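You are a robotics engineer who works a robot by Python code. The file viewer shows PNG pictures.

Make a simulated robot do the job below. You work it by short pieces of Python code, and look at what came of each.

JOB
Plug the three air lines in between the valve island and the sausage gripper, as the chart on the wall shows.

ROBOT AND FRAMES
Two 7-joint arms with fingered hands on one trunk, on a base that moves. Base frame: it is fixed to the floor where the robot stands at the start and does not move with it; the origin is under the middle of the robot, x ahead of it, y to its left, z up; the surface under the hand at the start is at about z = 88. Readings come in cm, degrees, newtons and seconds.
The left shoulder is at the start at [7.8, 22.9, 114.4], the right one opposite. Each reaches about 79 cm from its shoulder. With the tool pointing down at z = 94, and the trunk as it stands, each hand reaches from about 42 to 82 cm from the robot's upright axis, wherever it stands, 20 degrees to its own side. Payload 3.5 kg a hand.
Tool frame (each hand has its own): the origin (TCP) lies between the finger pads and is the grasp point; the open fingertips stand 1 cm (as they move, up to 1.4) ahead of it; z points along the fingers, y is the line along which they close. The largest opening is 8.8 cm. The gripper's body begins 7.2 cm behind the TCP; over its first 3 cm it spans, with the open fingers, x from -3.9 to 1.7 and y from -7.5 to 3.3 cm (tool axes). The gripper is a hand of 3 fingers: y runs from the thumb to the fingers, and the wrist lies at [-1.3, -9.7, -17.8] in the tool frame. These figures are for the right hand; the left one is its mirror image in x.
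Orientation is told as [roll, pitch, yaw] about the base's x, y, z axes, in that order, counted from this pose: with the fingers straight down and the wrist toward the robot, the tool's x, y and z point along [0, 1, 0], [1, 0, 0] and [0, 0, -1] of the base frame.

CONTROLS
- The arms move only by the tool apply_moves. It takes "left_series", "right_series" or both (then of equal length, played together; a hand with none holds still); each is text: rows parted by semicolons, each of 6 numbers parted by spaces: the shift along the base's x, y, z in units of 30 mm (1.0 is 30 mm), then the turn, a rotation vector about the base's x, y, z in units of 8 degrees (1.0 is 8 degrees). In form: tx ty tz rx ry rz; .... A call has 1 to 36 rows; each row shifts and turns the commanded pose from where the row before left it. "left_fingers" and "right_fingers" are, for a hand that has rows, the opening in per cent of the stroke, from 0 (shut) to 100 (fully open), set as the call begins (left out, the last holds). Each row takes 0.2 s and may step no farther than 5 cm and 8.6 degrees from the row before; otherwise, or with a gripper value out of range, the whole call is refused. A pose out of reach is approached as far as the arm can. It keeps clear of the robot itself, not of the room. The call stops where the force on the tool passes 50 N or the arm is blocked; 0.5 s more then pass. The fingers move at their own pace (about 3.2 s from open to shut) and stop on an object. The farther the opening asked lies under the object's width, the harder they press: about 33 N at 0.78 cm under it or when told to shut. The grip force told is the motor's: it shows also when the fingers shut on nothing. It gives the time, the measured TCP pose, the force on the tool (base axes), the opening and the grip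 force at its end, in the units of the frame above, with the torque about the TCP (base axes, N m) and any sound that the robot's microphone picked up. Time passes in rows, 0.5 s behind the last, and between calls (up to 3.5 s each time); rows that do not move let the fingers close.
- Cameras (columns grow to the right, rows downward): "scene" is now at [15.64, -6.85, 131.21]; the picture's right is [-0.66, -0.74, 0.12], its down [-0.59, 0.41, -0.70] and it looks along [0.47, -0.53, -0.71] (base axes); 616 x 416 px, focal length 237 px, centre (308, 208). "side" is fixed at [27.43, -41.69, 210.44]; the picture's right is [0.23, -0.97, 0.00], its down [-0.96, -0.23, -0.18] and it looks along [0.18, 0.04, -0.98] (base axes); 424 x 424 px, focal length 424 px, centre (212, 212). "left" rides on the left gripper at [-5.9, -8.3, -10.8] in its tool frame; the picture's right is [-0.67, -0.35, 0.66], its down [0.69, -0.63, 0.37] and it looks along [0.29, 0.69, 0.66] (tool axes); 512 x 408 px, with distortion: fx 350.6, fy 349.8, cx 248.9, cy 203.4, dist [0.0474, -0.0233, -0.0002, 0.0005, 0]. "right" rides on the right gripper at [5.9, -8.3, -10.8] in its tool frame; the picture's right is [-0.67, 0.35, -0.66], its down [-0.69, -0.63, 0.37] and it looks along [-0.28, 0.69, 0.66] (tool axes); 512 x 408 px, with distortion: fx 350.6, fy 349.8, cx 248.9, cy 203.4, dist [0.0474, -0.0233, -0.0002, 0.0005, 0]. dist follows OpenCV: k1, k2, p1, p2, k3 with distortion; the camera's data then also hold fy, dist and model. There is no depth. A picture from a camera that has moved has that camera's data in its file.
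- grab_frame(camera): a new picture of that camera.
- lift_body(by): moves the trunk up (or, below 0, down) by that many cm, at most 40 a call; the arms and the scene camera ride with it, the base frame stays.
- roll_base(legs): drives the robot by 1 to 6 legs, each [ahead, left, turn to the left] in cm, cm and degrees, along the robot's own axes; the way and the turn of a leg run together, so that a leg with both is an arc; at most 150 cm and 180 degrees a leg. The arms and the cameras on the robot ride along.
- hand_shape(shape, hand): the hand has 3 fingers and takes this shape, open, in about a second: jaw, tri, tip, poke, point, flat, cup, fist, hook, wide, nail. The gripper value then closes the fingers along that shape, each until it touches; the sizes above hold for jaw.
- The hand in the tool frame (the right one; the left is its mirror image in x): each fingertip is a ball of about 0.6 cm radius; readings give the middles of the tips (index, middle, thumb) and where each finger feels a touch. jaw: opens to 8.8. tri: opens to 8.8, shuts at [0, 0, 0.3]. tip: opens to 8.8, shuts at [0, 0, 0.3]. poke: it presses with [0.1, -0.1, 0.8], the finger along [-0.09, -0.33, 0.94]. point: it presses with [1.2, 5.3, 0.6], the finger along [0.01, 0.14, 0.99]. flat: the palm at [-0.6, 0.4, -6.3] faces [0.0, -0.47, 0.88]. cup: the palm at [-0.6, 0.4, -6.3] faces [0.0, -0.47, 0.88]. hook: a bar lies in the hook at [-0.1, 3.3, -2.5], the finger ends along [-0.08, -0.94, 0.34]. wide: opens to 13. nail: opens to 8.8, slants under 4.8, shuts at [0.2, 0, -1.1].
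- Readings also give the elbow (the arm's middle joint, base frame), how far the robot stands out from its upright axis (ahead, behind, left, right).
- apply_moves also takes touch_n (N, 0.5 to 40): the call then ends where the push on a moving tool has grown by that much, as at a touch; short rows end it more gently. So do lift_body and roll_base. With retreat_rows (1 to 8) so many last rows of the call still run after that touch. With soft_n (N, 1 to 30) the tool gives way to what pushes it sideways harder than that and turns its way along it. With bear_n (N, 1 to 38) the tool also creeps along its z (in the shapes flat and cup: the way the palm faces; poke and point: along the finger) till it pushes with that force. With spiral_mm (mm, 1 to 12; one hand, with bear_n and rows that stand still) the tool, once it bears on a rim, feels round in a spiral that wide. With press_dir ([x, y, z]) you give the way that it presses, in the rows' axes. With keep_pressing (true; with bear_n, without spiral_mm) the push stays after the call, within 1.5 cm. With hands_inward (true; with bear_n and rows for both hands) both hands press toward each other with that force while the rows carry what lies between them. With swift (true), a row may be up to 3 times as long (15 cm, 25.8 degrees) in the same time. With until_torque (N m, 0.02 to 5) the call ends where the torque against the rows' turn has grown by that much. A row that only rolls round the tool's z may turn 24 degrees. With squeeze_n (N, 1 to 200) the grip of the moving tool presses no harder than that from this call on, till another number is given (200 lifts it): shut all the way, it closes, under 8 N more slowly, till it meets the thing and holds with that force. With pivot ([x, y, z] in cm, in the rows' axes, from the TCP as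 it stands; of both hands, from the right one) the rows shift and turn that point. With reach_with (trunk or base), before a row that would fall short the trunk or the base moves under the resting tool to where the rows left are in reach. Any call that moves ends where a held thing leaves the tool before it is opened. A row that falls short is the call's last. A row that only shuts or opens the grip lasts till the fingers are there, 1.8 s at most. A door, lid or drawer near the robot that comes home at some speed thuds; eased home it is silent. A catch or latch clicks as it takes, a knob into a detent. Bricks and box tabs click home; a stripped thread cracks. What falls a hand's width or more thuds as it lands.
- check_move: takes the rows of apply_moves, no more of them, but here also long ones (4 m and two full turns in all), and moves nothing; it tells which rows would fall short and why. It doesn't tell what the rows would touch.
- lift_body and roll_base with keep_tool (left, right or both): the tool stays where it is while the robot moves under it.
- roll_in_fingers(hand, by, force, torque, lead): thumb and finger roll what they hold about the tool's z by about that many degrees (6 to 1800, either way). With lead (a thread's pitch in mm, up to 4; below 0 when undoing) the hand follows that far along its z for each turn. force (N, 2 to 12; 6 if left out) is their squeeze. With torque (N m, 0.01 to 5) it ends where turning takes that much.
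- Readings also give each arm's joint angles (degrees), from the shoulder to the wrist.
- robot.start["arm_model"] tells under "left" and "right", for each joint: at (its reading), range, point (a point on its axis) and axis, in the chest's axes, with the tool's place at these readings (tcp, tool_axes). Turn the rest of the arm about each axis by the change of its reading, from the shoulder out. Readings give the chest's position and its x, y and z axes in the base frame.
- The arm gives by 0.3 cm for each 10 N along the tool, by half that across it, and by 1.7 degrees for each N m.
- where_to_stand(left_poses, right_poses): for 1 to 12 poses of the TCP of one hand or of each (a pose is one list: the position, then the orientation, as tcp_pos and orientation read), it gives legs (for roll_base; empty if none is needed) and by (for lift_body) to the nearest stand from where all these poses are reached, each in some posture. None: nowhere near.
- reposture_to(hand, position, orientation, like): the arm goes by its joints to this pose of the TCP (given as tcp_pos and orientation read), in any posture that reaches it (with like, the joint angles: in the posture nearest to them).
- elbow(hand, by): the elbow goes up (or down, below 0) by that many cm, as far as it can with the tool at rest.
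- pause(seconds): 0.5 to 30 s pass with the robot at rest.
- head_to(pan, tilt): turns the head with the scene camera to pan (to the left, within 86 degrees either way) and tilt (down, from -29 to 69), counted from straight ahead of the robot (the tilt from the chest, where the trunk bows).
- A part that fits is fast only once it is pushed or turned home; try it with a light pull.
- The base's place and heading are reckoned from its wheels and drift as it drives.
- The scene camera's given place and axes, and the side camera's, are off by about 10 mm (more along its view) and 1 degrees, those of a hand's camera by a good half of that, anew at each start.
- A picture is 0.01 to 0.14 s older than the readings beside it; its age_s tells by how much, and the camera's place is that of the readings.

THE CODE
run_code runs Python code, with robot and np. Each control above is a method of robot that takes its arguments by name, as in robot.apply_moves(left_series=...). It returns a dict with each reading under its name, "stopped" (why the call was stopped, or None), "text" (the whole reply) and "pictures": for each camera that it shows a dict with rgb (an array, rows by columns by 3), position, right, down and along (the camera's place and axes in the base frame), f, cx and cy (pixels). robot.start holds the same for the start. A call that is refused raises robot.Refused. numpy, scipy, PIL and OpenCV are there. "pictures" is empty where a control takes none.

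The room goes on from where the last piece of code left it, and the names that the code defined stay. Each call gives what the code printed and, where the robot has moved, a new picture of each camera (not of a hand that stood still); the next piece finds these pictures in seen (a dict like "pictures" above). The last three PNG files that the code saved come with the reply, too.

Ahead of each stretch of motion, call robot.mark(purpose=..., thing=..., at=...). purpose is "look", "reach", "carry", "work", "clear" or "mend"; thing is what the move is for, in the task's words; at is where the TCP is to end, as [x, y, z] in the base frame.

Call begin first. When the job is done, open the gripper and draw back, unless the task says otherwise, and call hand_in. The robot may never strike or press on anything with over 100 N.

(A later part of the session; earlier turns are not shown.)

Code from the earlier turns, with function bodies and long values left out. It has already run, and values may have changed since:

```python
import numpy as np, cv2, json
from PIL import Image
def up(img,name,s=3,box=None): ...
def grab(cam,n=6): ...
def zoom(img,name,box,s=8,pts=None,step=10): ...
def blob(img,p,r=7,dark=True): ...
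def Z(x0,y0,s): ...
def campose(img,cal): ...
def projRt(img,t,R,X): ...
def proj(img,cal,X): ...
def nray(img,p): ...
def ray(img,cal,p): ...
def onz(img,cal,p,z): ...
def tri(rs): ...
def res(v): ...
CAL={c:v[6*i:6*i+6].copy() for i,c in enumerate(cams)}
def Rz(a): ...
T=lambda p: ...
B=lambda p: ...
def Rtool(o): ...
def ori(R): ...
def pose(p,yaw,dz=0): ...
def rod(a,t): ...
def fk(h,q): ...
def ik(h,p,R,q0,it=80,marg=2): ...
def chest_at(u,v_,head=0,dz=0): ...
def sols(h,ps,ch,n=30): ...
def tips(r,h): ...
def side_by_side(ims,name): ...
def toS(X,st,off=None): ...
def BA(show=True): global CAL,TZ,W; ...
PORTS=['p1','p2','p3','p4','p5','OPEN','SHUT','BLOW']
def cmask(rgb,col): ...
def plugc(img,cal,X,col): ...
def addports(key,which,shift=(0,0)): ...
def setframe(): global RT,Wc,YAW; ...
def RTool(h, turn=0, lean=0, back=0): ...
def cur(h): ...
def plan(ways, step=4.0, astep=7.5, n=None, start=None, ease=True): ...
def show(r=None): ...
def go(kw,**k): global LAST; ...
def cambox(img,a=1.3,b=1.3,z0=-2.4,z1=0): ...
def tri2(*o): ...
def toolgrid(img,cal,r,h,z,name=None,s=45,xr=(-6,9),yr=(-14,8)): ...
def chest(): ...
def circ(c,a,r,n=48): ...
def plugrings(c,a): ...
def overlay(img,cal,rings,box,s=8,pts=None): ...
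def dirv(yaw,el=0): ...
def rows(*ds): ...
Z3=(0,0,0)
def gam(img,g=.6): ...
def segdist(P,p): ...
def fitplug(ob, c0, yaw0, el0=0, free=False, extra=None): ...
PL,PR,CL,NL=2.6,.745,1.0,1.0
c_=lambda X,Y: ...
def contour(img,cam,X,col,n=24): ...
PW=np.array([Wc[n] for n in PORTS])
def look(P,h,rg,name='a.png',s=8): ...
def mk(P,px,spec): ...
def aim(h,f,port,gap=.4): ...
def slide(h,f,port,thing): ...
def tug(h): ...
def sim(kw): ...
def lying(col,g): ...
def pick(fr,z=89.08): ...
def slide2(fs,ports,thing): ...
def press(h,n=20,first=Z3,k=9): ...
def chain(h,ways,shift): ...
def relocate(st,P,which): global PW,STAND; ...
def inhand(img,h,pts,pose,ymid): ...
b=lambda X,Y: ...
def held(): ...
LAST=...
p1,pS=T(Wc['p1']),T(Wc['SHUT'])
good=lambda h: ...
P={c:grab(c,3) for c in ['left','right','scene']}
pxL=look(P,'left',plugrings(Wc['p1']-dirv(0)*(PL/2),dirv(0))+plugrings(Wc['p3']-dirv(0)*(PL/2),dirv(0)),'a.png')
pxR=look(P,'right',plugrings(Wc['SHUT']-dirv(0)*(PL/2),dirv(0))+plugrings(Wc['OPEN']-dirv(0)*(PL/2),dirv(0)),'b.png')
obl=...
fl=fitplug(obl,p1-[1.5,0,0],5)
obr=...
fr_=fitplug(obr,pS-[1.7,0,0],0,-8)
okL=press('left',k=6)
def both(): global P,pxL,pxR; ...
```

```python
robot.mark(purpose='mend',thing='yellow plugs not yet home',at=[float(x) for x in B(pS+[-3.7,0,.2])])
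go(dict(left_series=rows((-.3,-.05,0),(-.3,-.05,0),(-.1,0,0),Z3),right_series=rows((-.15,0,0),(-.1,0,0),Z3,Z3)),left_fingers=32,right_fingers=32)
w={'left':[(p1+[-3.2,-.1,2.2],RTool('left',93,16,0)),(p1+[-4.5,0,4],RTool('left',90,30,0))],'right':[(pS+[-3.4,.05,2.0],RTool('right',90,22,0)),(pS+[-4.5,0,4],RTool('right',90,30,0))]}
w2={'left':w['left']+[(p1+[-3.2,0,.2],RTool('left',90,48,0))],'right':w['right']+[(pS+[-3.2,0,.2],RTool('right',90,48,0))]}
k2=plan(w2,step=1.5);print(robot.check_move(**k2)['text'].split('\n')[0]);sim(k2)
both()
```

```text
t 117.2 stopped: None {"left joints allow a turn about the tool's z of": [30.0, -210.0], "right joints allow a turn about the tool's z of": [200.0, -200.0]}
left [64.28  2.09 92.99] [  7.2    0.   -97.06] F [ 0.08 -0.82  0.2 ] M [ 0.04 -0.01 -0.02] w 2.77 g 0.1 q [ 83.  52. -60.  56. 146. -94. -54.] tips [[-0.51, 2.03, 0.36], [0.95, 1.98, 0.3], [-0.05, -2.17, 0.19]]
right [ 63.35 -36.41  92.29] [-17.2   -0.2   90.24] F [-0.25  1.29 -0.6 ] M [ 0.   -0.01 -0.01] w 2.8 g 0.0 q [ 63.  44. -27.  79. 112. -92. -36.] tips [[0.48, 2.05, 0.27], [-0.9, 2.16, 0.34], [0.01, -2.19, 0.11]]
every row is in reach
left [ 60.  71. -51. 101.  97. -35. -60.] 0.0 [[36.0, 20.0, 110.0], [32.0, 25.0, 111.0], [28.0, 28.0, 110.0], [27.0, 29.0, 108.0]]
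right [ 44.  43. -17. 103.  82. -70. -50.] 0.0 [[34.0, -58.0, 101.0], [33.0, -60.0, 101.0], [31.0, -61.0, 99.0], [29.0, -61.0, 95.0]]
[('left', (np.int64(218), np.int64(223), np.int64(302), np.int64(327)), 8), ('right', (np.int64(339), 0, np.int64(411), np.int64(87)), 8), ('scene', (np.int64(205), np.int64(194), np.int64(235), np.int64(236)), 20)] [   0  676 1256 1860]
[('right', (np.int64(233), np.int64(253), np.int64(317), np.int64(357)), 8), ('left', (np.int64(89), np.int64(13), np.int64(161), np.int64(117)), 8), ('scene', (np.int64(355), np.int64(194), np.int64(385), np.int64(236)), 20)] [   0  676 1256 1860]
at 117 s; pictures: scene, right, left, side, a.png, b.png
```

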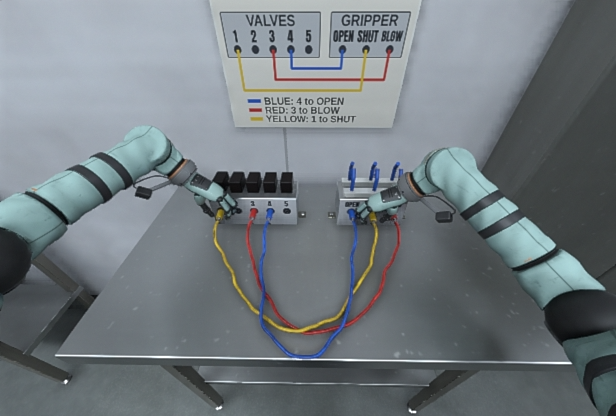

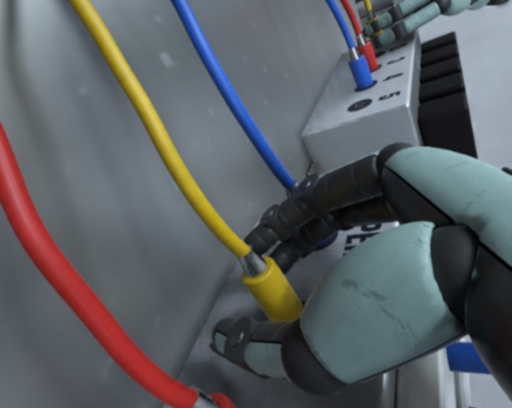

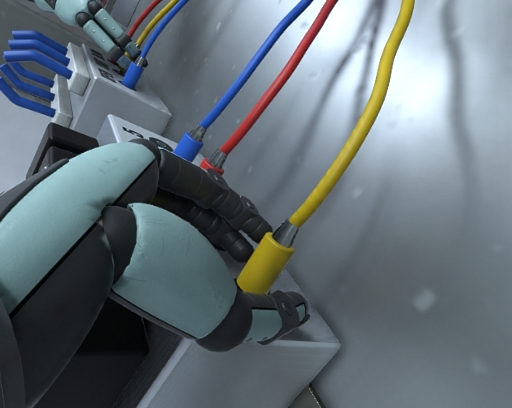

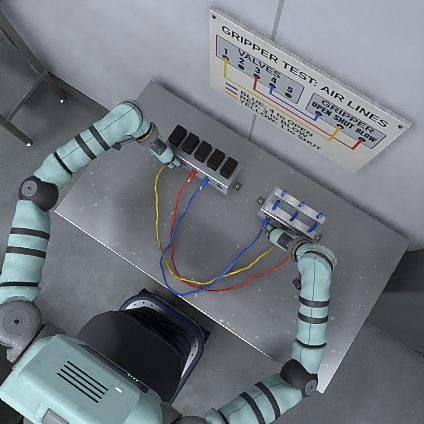

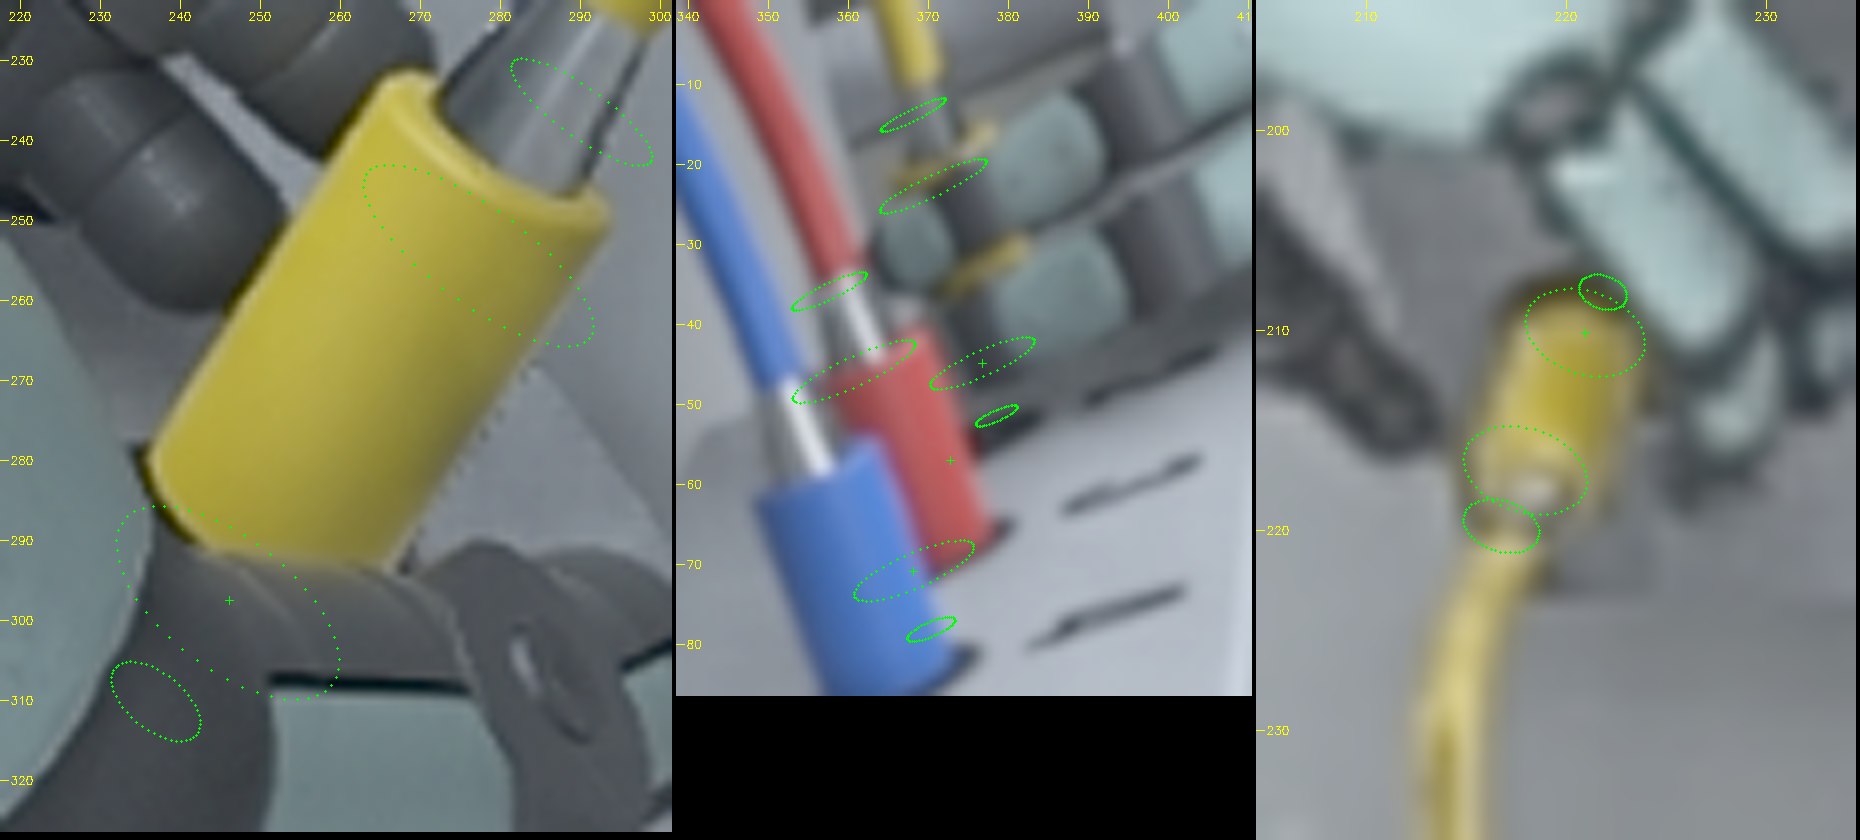

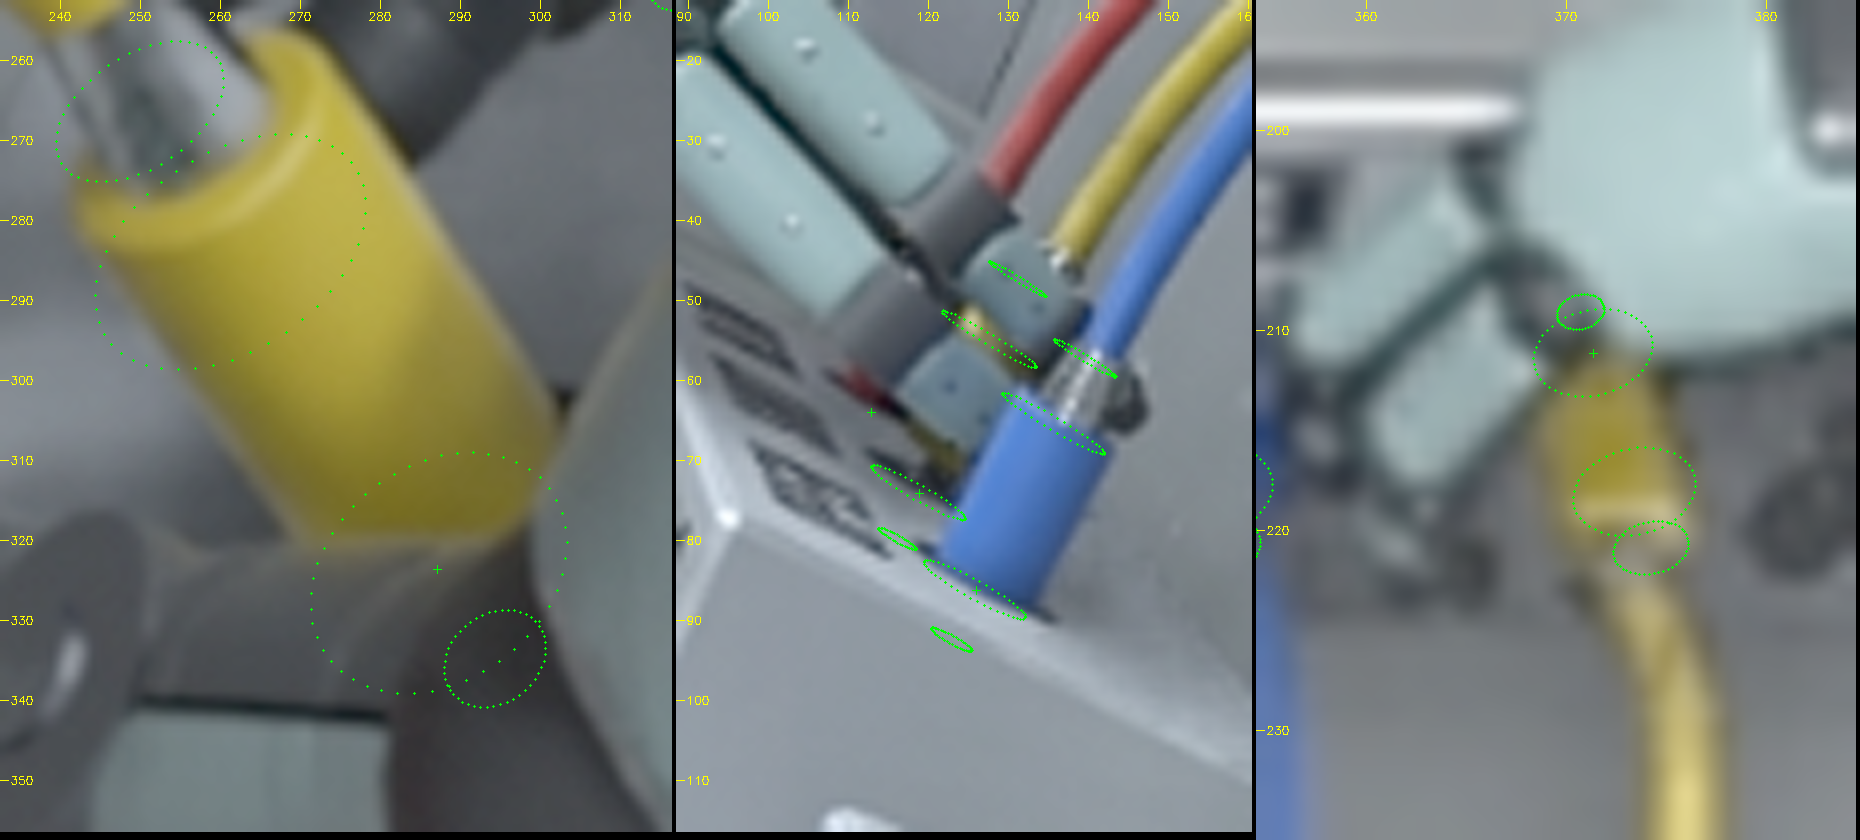

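```python
go(plan(w,step=1.6))
for h in('left','right'): LAST=robot.hand_shape(shape='tip',hand=h)
show();print(T(LAST['left_elbow']),T(LAST['right_elbow']))
```

```text
t 118.7 stopped: None {"left joints allow a turn about the tool's z of": [200.0, -30.0], "right joints allow a turn about the tool's z of": [160.0, -210.0]}
left [61.18  2.18 96.78] [ 29.9    0.2  -90.16] F [-1.26 -0.03  0.  ] M [-0.04 -0.01  0.01] w 2.76 g 0.1 q [ 71.  71. -52.  95. 121. -60. -52.] tips [[-0.51, 2.03, 0.36], [0.95, 1.98, 0.3], [-0.02, -2.08, 0.31]]
right [ 61.39 -36.42  96.97] [-30.3   -0.1   89.74] F [-0.01  0.32  0.6 ] M [ 0.01 -0.02  0.03] w 2.92 g 0.1 q [ 58.  49. -23.  96. 103. -86. -33.] tips [[0.5, 2.01, 0.43], [-0.89, 1.99, 0.34], [0.0, -2.12, 0.23]]
t 120.5 stopped: None {}
left [61.32  2.16 96.76] [ 29.8    0.2  -90.16] F [0.09 0.35 0.  ] M [0.01 0.04 0.  ] w 8.26 g 0.0 q [ 71.  71. -52.  95. 121. -60. -52.] tips [[-0.01, 4.83, 0.24], [0.78, -0.24, -3.91], [-0.07, -5.02, 0.1]]
right [ 61.37 -36.42  96.99] [-30.3   -0.1   89.74] F [0.38 0.14 0.2 ] M [ 0.01 -0.01  0.  ] w 8.56 g 0.0 q [ 58.  49. -23.  96. 103. -86. -33.] tips [[0.06, 4.82, 0.28], [-0.82, -0.29, -3.63], [-0.12, -4.87, 0.18]]
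[ 28.9   27.56 111.05] [ 32.08 -61.1  101.21]
at 121 s; pictures: scene, right, left, side
```

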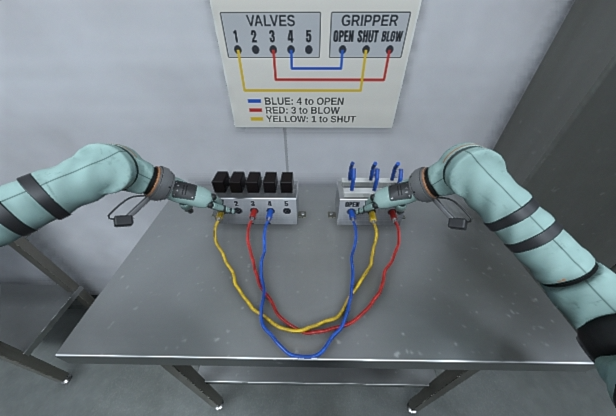

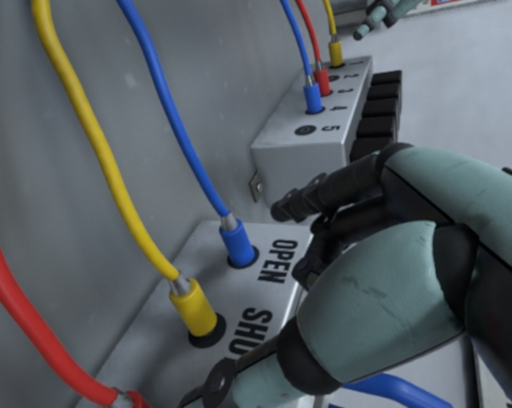

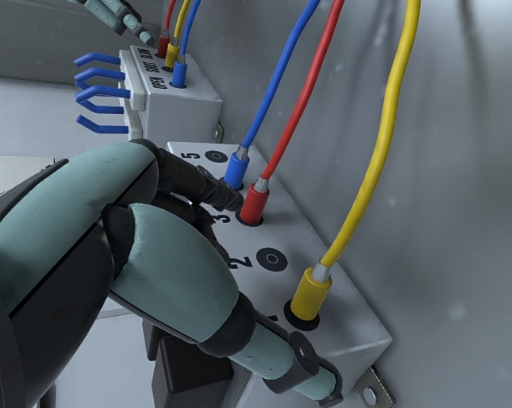

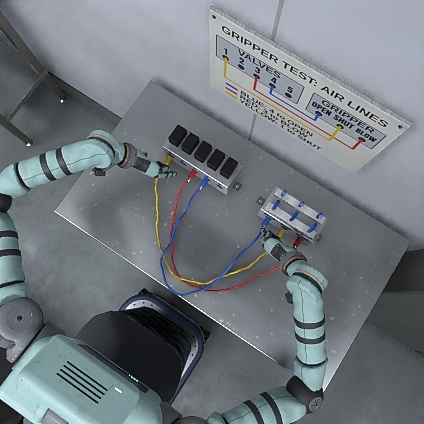

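```python
P={c:grab(c,4) for c in ['left','right','scene']}
def rings_all(names_): return sum([plugrings(Wc[n]-dirv(0)*(PL/2),dirv(0))[:2]+[circ(Wc[n],dirv(0),1.0)] for n in names_],[])
Image.fromarray(overlay(gam(P['left'],.8),CAL['left'],rings_all(PORTS[:5]),(195,135,355,345),6)).save('a.png')
Image.fromarray(overlay(gam(P['right'],.8),CAL['right'],rings_all(PORTS[5:]),(150,195,275,360),8)).save('b.png')
side_by_side([overlay(gam(P['left'],.7),CAL['left'],rings_all(PORTS[5:]),(145,20,200,100),12),overlay(gam(P['right'],.7),CAL['right'],rings_all(PORTS[:5]),(290,20,355,145),8)],'c.png')
```

```text
at 121 s; pictures: a.png, b.png, c.png
```

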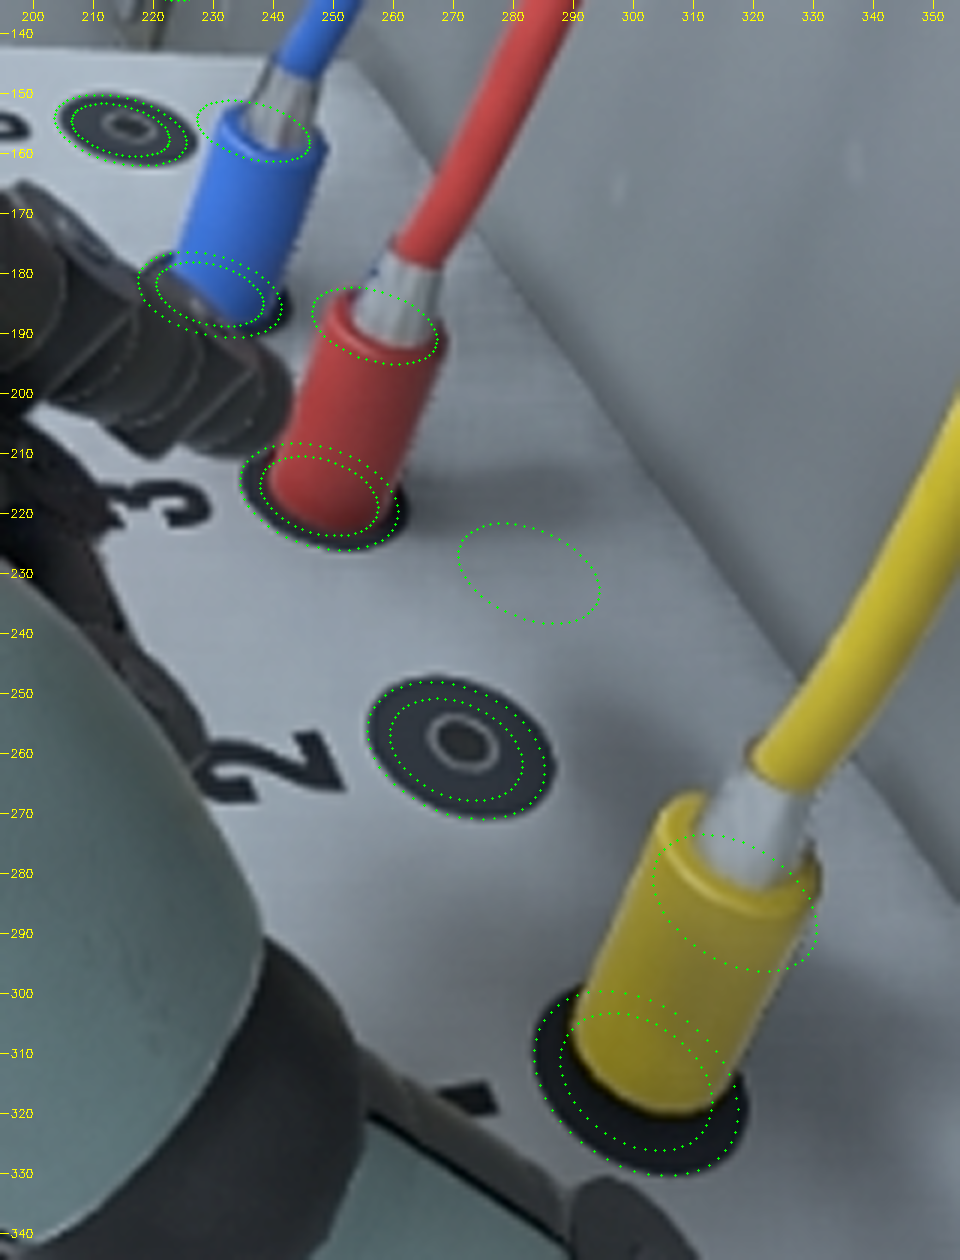

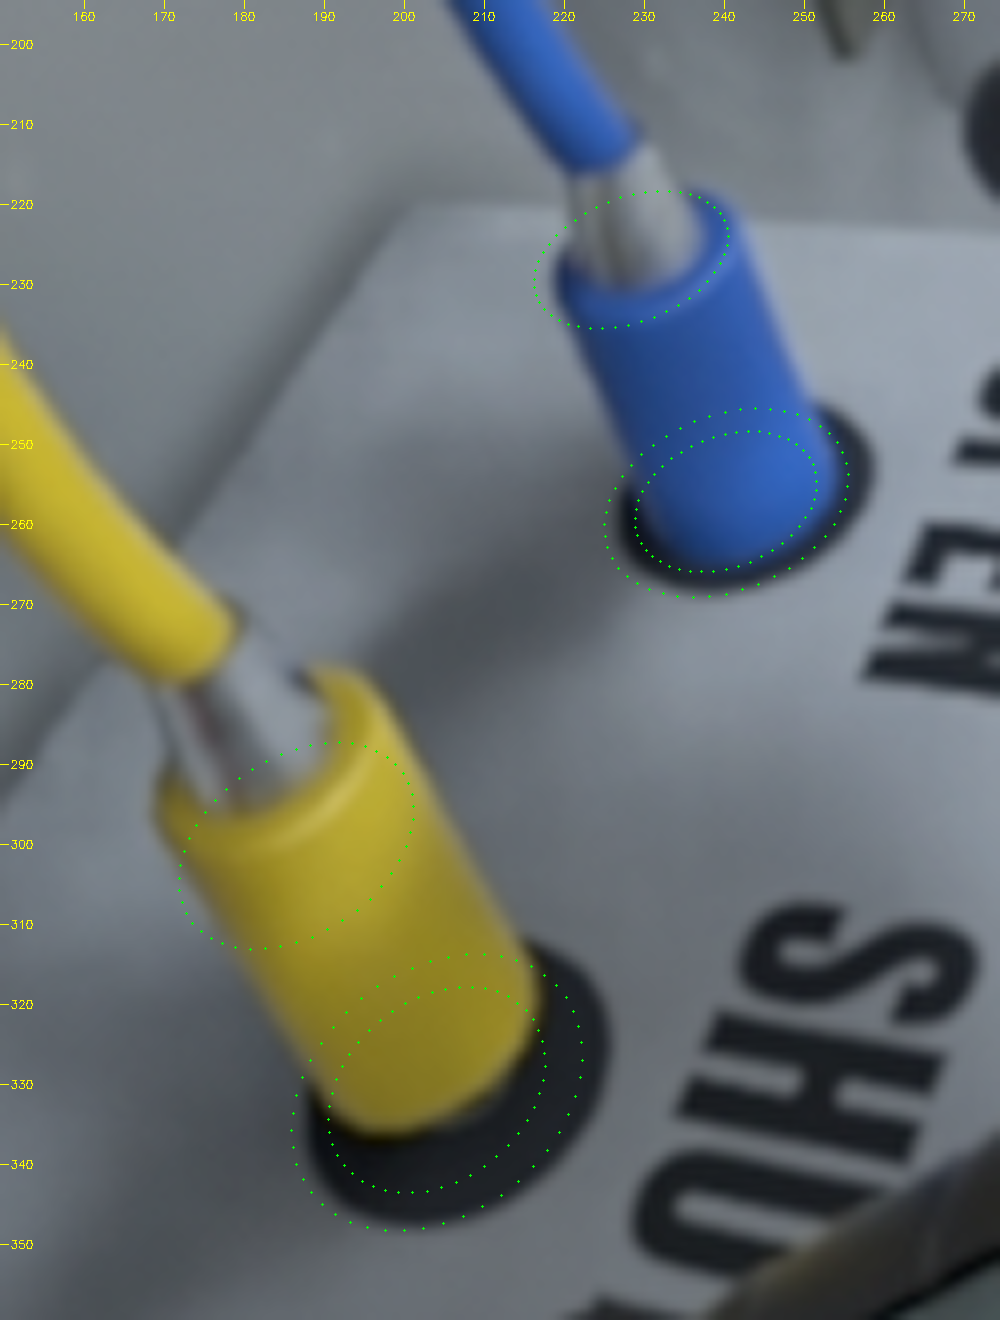

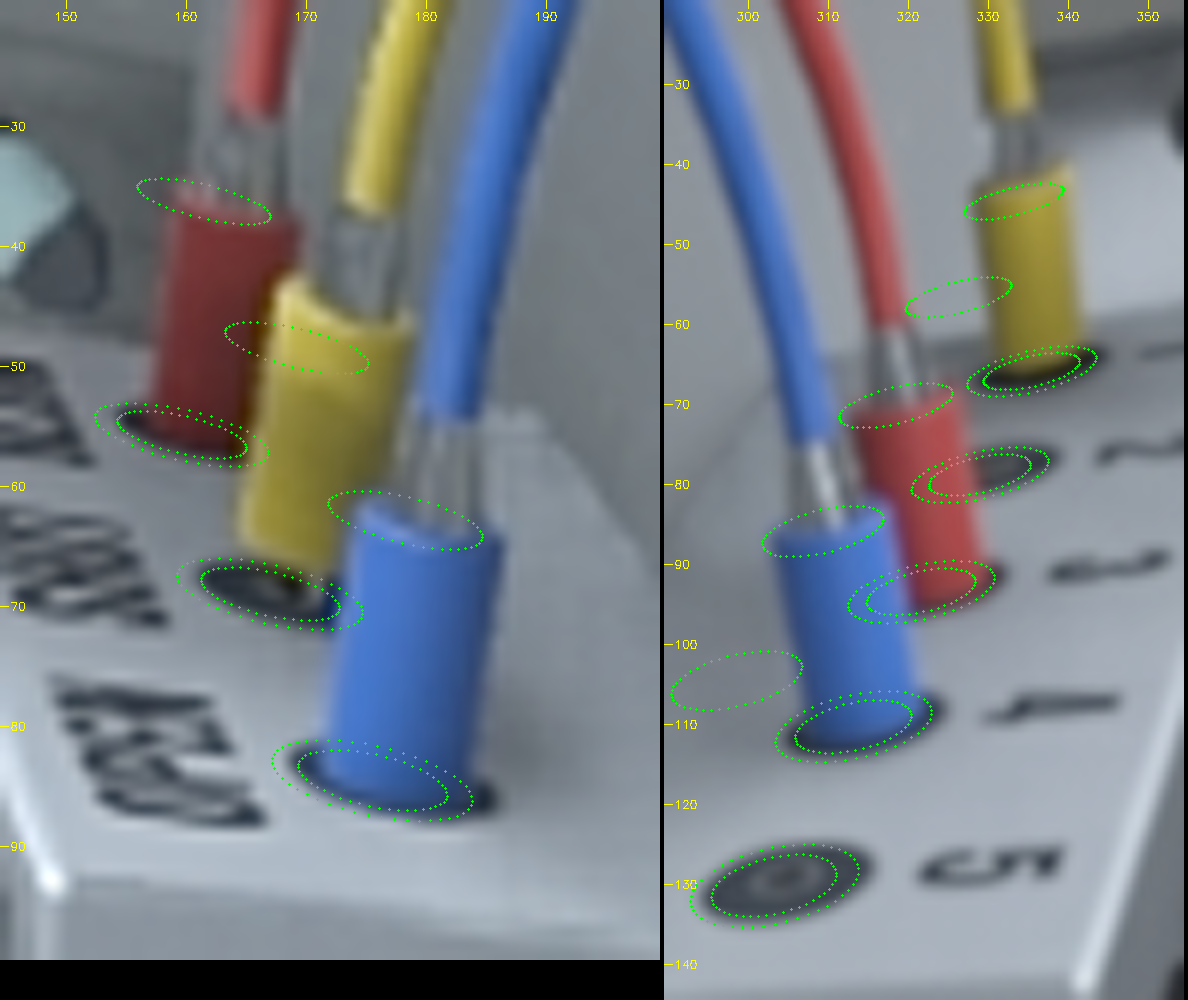

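```python
tL=np.array([62.18,1.95,92.9]);tR=np.array([62.0,-36.17,92.87])
w={'left':[((61.5,2.05,95.6),RTool('left',90,40,0)),(tL,RTool('left',90,42,0))],'right':[((61.4,-36.3,95.6),RTool('right',90,40,0)),(tR,RTool('right',90,42,0))]}
kw=plan(w,step=.6,astep=1.5);print(len(kw['left_series'].split(';')));sim(kw)
go(kw,left_fingers=21,right_fingers=21);print(T(LAST['right_elbow']))
P={c:grab(c,4) for c in ['left','right','scene']}
def look2(dl,dr):
    global pxL,pxR,PW
    PW0=PW;PW=np.r_[PW,tips(LAST,'left')[::2],tips(LAST,'right')[::2]]
    pxL=look(P,'left',plugrings(Wc['p1']-dirv(0)*(PL/2+dl),dirv(0))+plugrings(Wc['p3']-dirv(0)*(PL/2),dirv(0)),'a.png');pxR=look(P,'right',plugrings(Wc['SHUT']-dirv(0)*(PL/2+dr),dirv(0))+plugrings(Wc['OPEN']-dirv(0)*(PL/2),dirv(0)),'b.png');PW=PW0
look2(.35,.5)
```

```text
13
left [ 62.  70. -51. 100. 103. -42. -58.] 0.0 [[29.0, 27.0, 111.0], [29.0, 28.0, 110.0], [28.0, 28.0, 110.0], [28.0, 28.0, 110.0], [28.0, 29.0, 109.0], [28.0, 28.0, 108.0], [28.0, 28.0, 108.0]]
right [ 47.  45. -19. 102.  87. -74. -45.] 0.0 [[32.0, -61.0, 101.0], [31.0, -61.0, 100.0], [31.0, -61.0, 99.0], [30.0, -61.0, 98.0], [30.0, -61.0, 97.0], [29.0, -61.0, 96.0], [29.0, -61.0, 96.0]]
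t 123.6 stopped: None {"left joints allow a turn about the tool's z of": [260.0, -140.0], "right joints allow a turn about the tool's z of": [90.0, -260.0]}
left [62.15  1.88 92.86] [ 42.1   -0.2  -90.06] F [-0.98  0.07 -0.6 ] M [-0.01  0.03 -0.02] w 1.89 g 0.0 q [ 61.  70. -50. 100. 104. -42. -58.] tips [[0.01, 1.41, 0.21], [0.78, -0.24, -3.91], [0.02, -1.6, 0.33]]
right [ 62.16 -36.17  92.6 ] [-41.5    0.    90.14] F [-0.5  -1.56  0.  ] M [-0.03  0.04 -0.01] w 1.84 g 0.1 q [ 48.  45. -20. 102.  87. -74. -44.] tips [[0.06, 1.44, 0.25], [-0.71, -0.28, -3.98], [0.01, -1.61, 0.16]]
[ 28.82 -60.91  95.8 ]
[('left', (np.int64(218), np.int64(248), np.int64(302), np.int64(352)), 8), ('right', (np.int64(329), 0, np.int64(401), np.int64(97)), 8), ('scene', (np.int64(205), np.int64(194), np.int64(235), np.int64(236)), 20)] [   0  676 1256 1860]
[('right', (np.int64(218), np.int64(268), np.int64(302), np.int64(372)), 8), ('left', (np.int64(109), 0, np.int64(181), np.int64(97)), 8), ('scene', (np.int64(360), np.int64(194), np.int64(390), np.int64(236)), 20)] [   0  676 1256 1860]
at 124 s; pictures: scene, right, left, side, a.png, b.png
```

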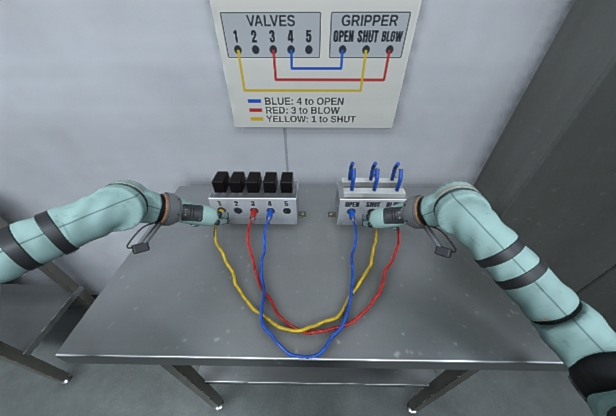

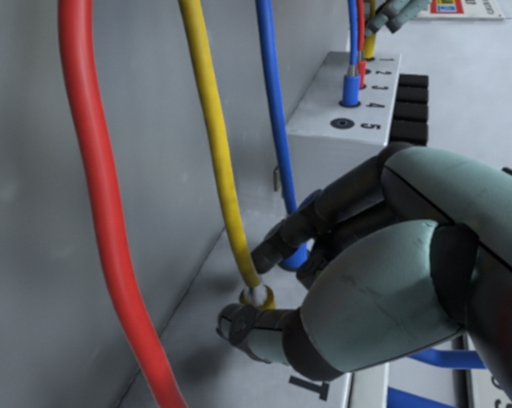

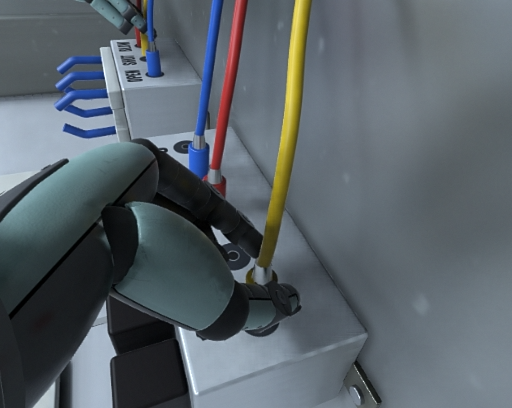

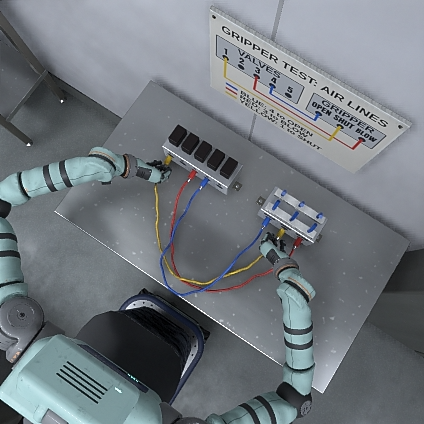

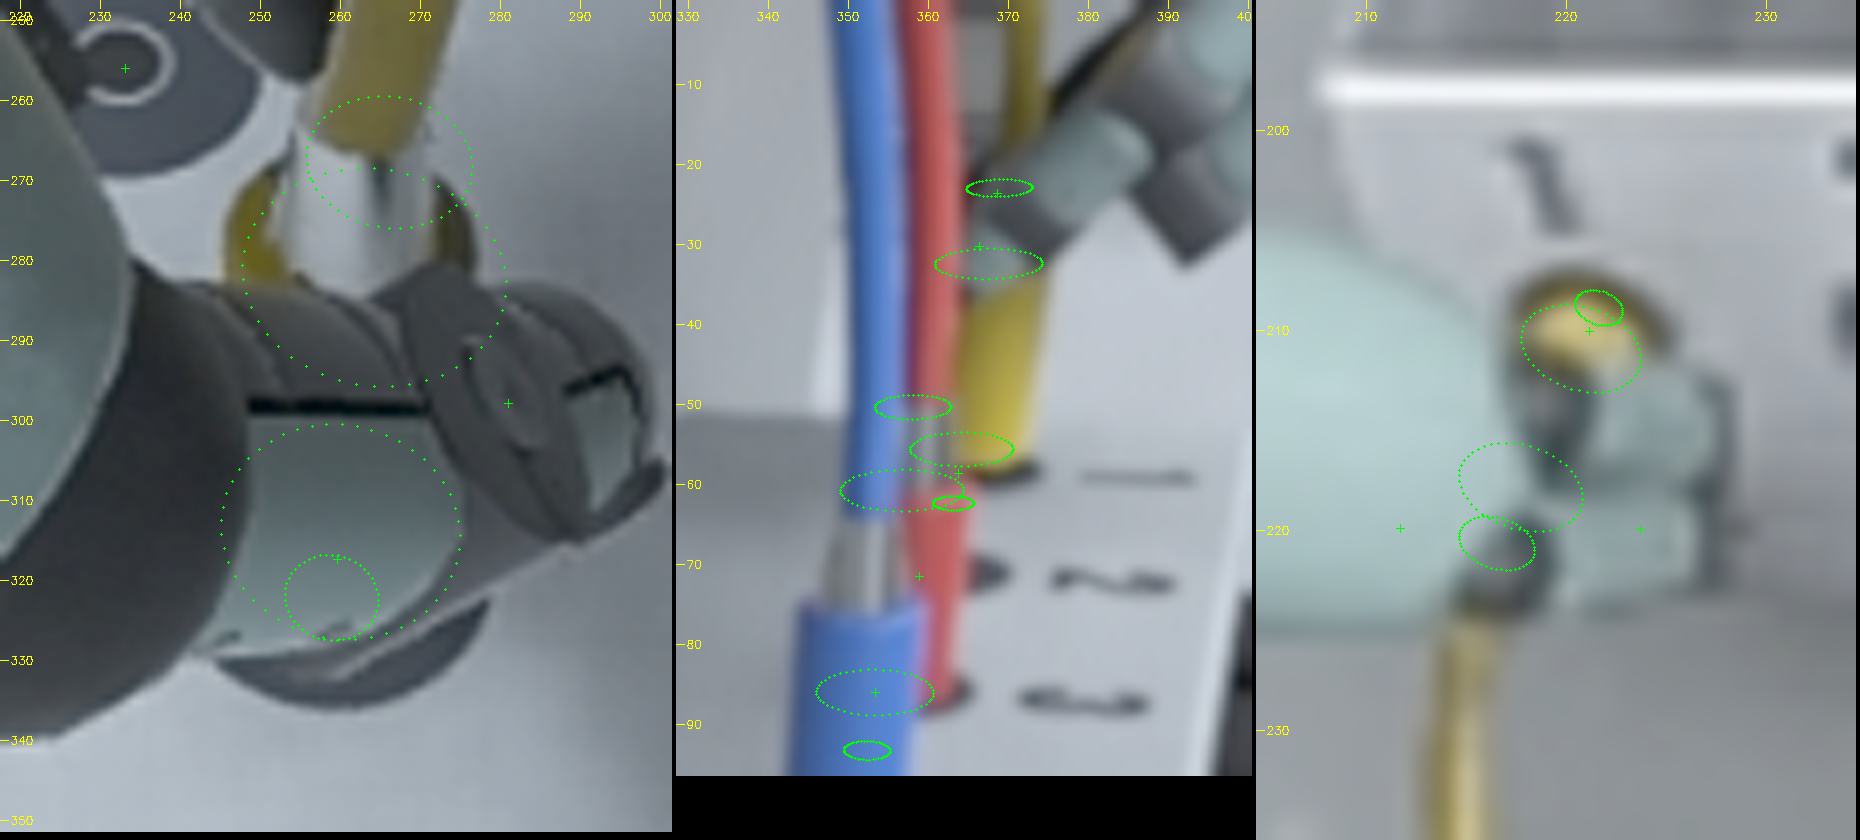

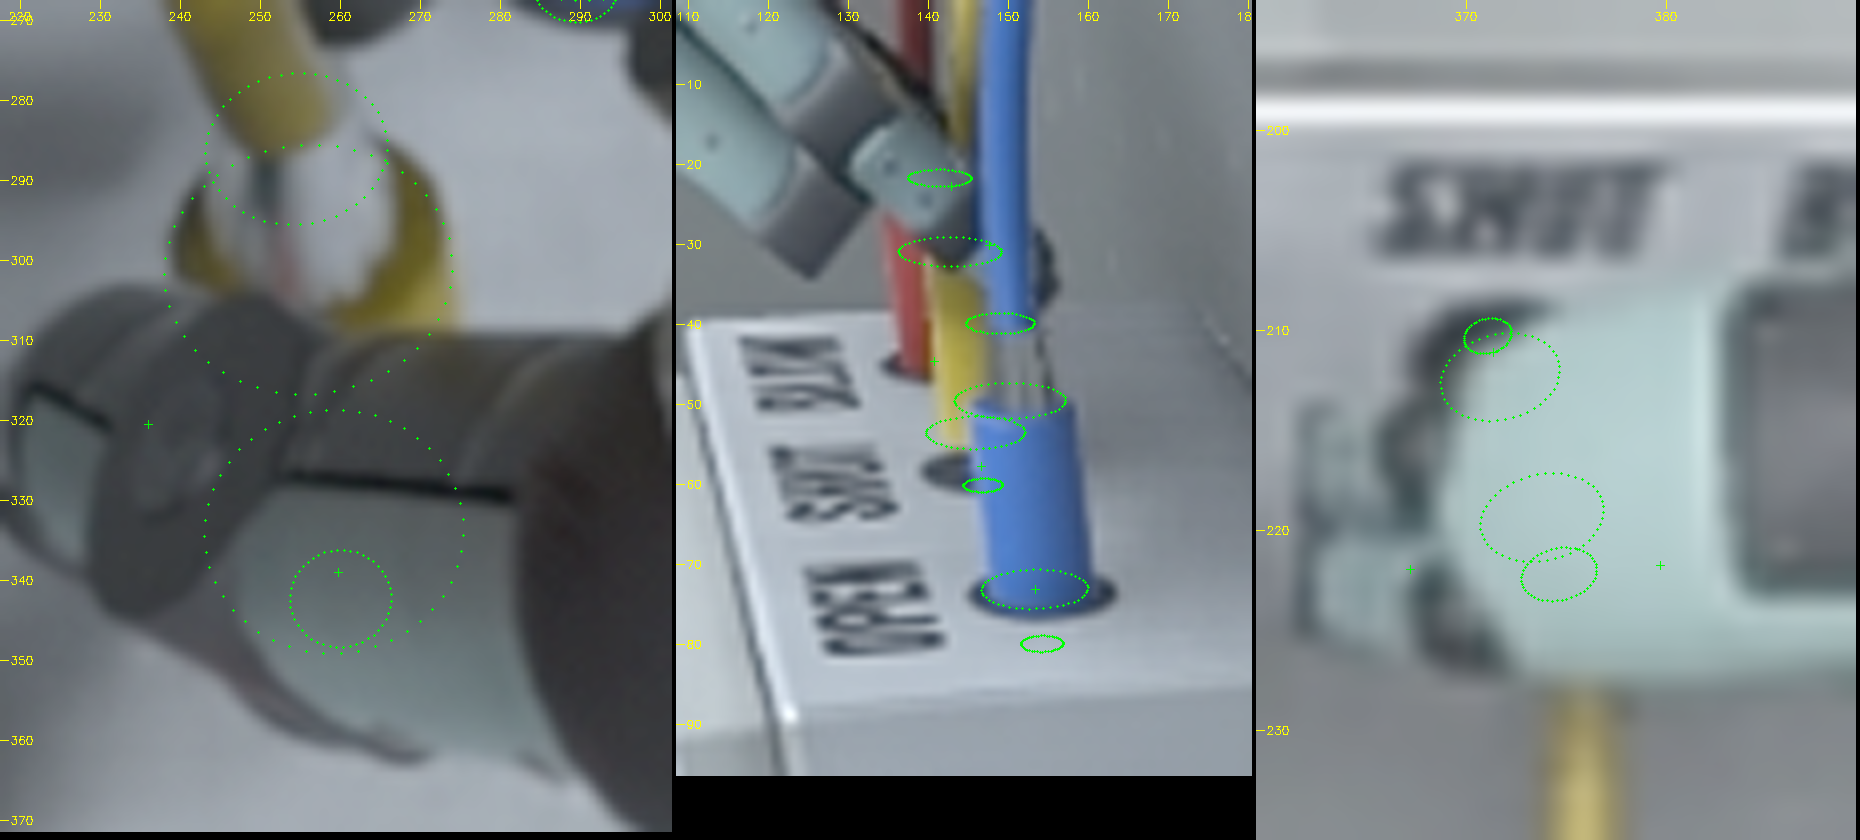

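```python
both()
print(LAST['text'] if 'text' in LAST else LAST)
```

```text
[('left', (np.int64(218), np.int64(253), np.int64(302), np.int64(357)), 8), ('right', (np.int64(329), 0, np.int64(401), np.int64(97)), 8), ('scene', (np.int64(205), np.int64(194), np.int64(235), np.int64(236)), 20)] [   0  676 1256 1860]
[('right', (np.int64(218), np.int64(273), np.int64(302), np.int64(377)), 8), ('left', (np.int64(109), 0, np.int64(181), np.int64(97)), 8), ('scene', (np.int64(355), np.int64(194), np.int64(385), np.int64(236)), 20)] [   0  676 1256 1860]
time_s: 123.6
left_tcp_pos: [59.1, -19.32, 92.86]
left_orientation: [42.1, -0.2, -109.9]
left_wrist_force: [-0.9, 0.4, -0.6]
left_ft_torque: [0.0, 0.03, -0.02]
left_width: 1.89
left_gripper_force: 0.0
left_shape: tip
left_fingertips: [[0.01, 1.41, 0.21], [0.78, -0.24, -3.91], [0.02, -1.6, 0.33]]
left_joint angles: [61.2, 70.4, -49.8, 100.0, 103.8, -42.5, -58.3]
left_elbow: [35.39, 17.43, 107.49]
right_tcp_pos: [46.2, -55.12, 92.6]
right_orientation: [-41.5, 0.0, 70.3]
right_wrist_force: [-1.0, -1.3, 0.0]
right_ft_torque: [-0.01, 0.05, -0.01]
right_width: 1.84
right_gripper_force: 0.1
right_shape: tip
right_fingertips: [[0.06, 1.44, 0.25], [-0.71, -0.28, -3.98], [0.01, -1.61, 0.16]]
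right_joint angles: [47.5, 45.0, -19.9, 101.6, 87.3, -73.7, -44.2]
right_elbow: [6.44, -67.08, 95.8]
left joints allow a turn about the tool's z of: [260.0, -140.0]
right joints allow a turn about the tool's z of: [90.0, -260.0]
trunk travel left (down, up): [-19.5, 26.0]
robot x, y, heading: [-5.3, -19.19, -19.4]
stands out: [62.0, 24.0, 54.8, 49.0]
chest position: [-2.57, -20.07, 111.62]
chest axes: [[0.9268, -0.3293, -0.1804], [0.3348, 0.9423, -0.0003], [0.1701, -0.0601, 0.9836]]
head pan, tilt: [-0.1, 30.1]
at 124 s; pictures: a.png, b.png
```

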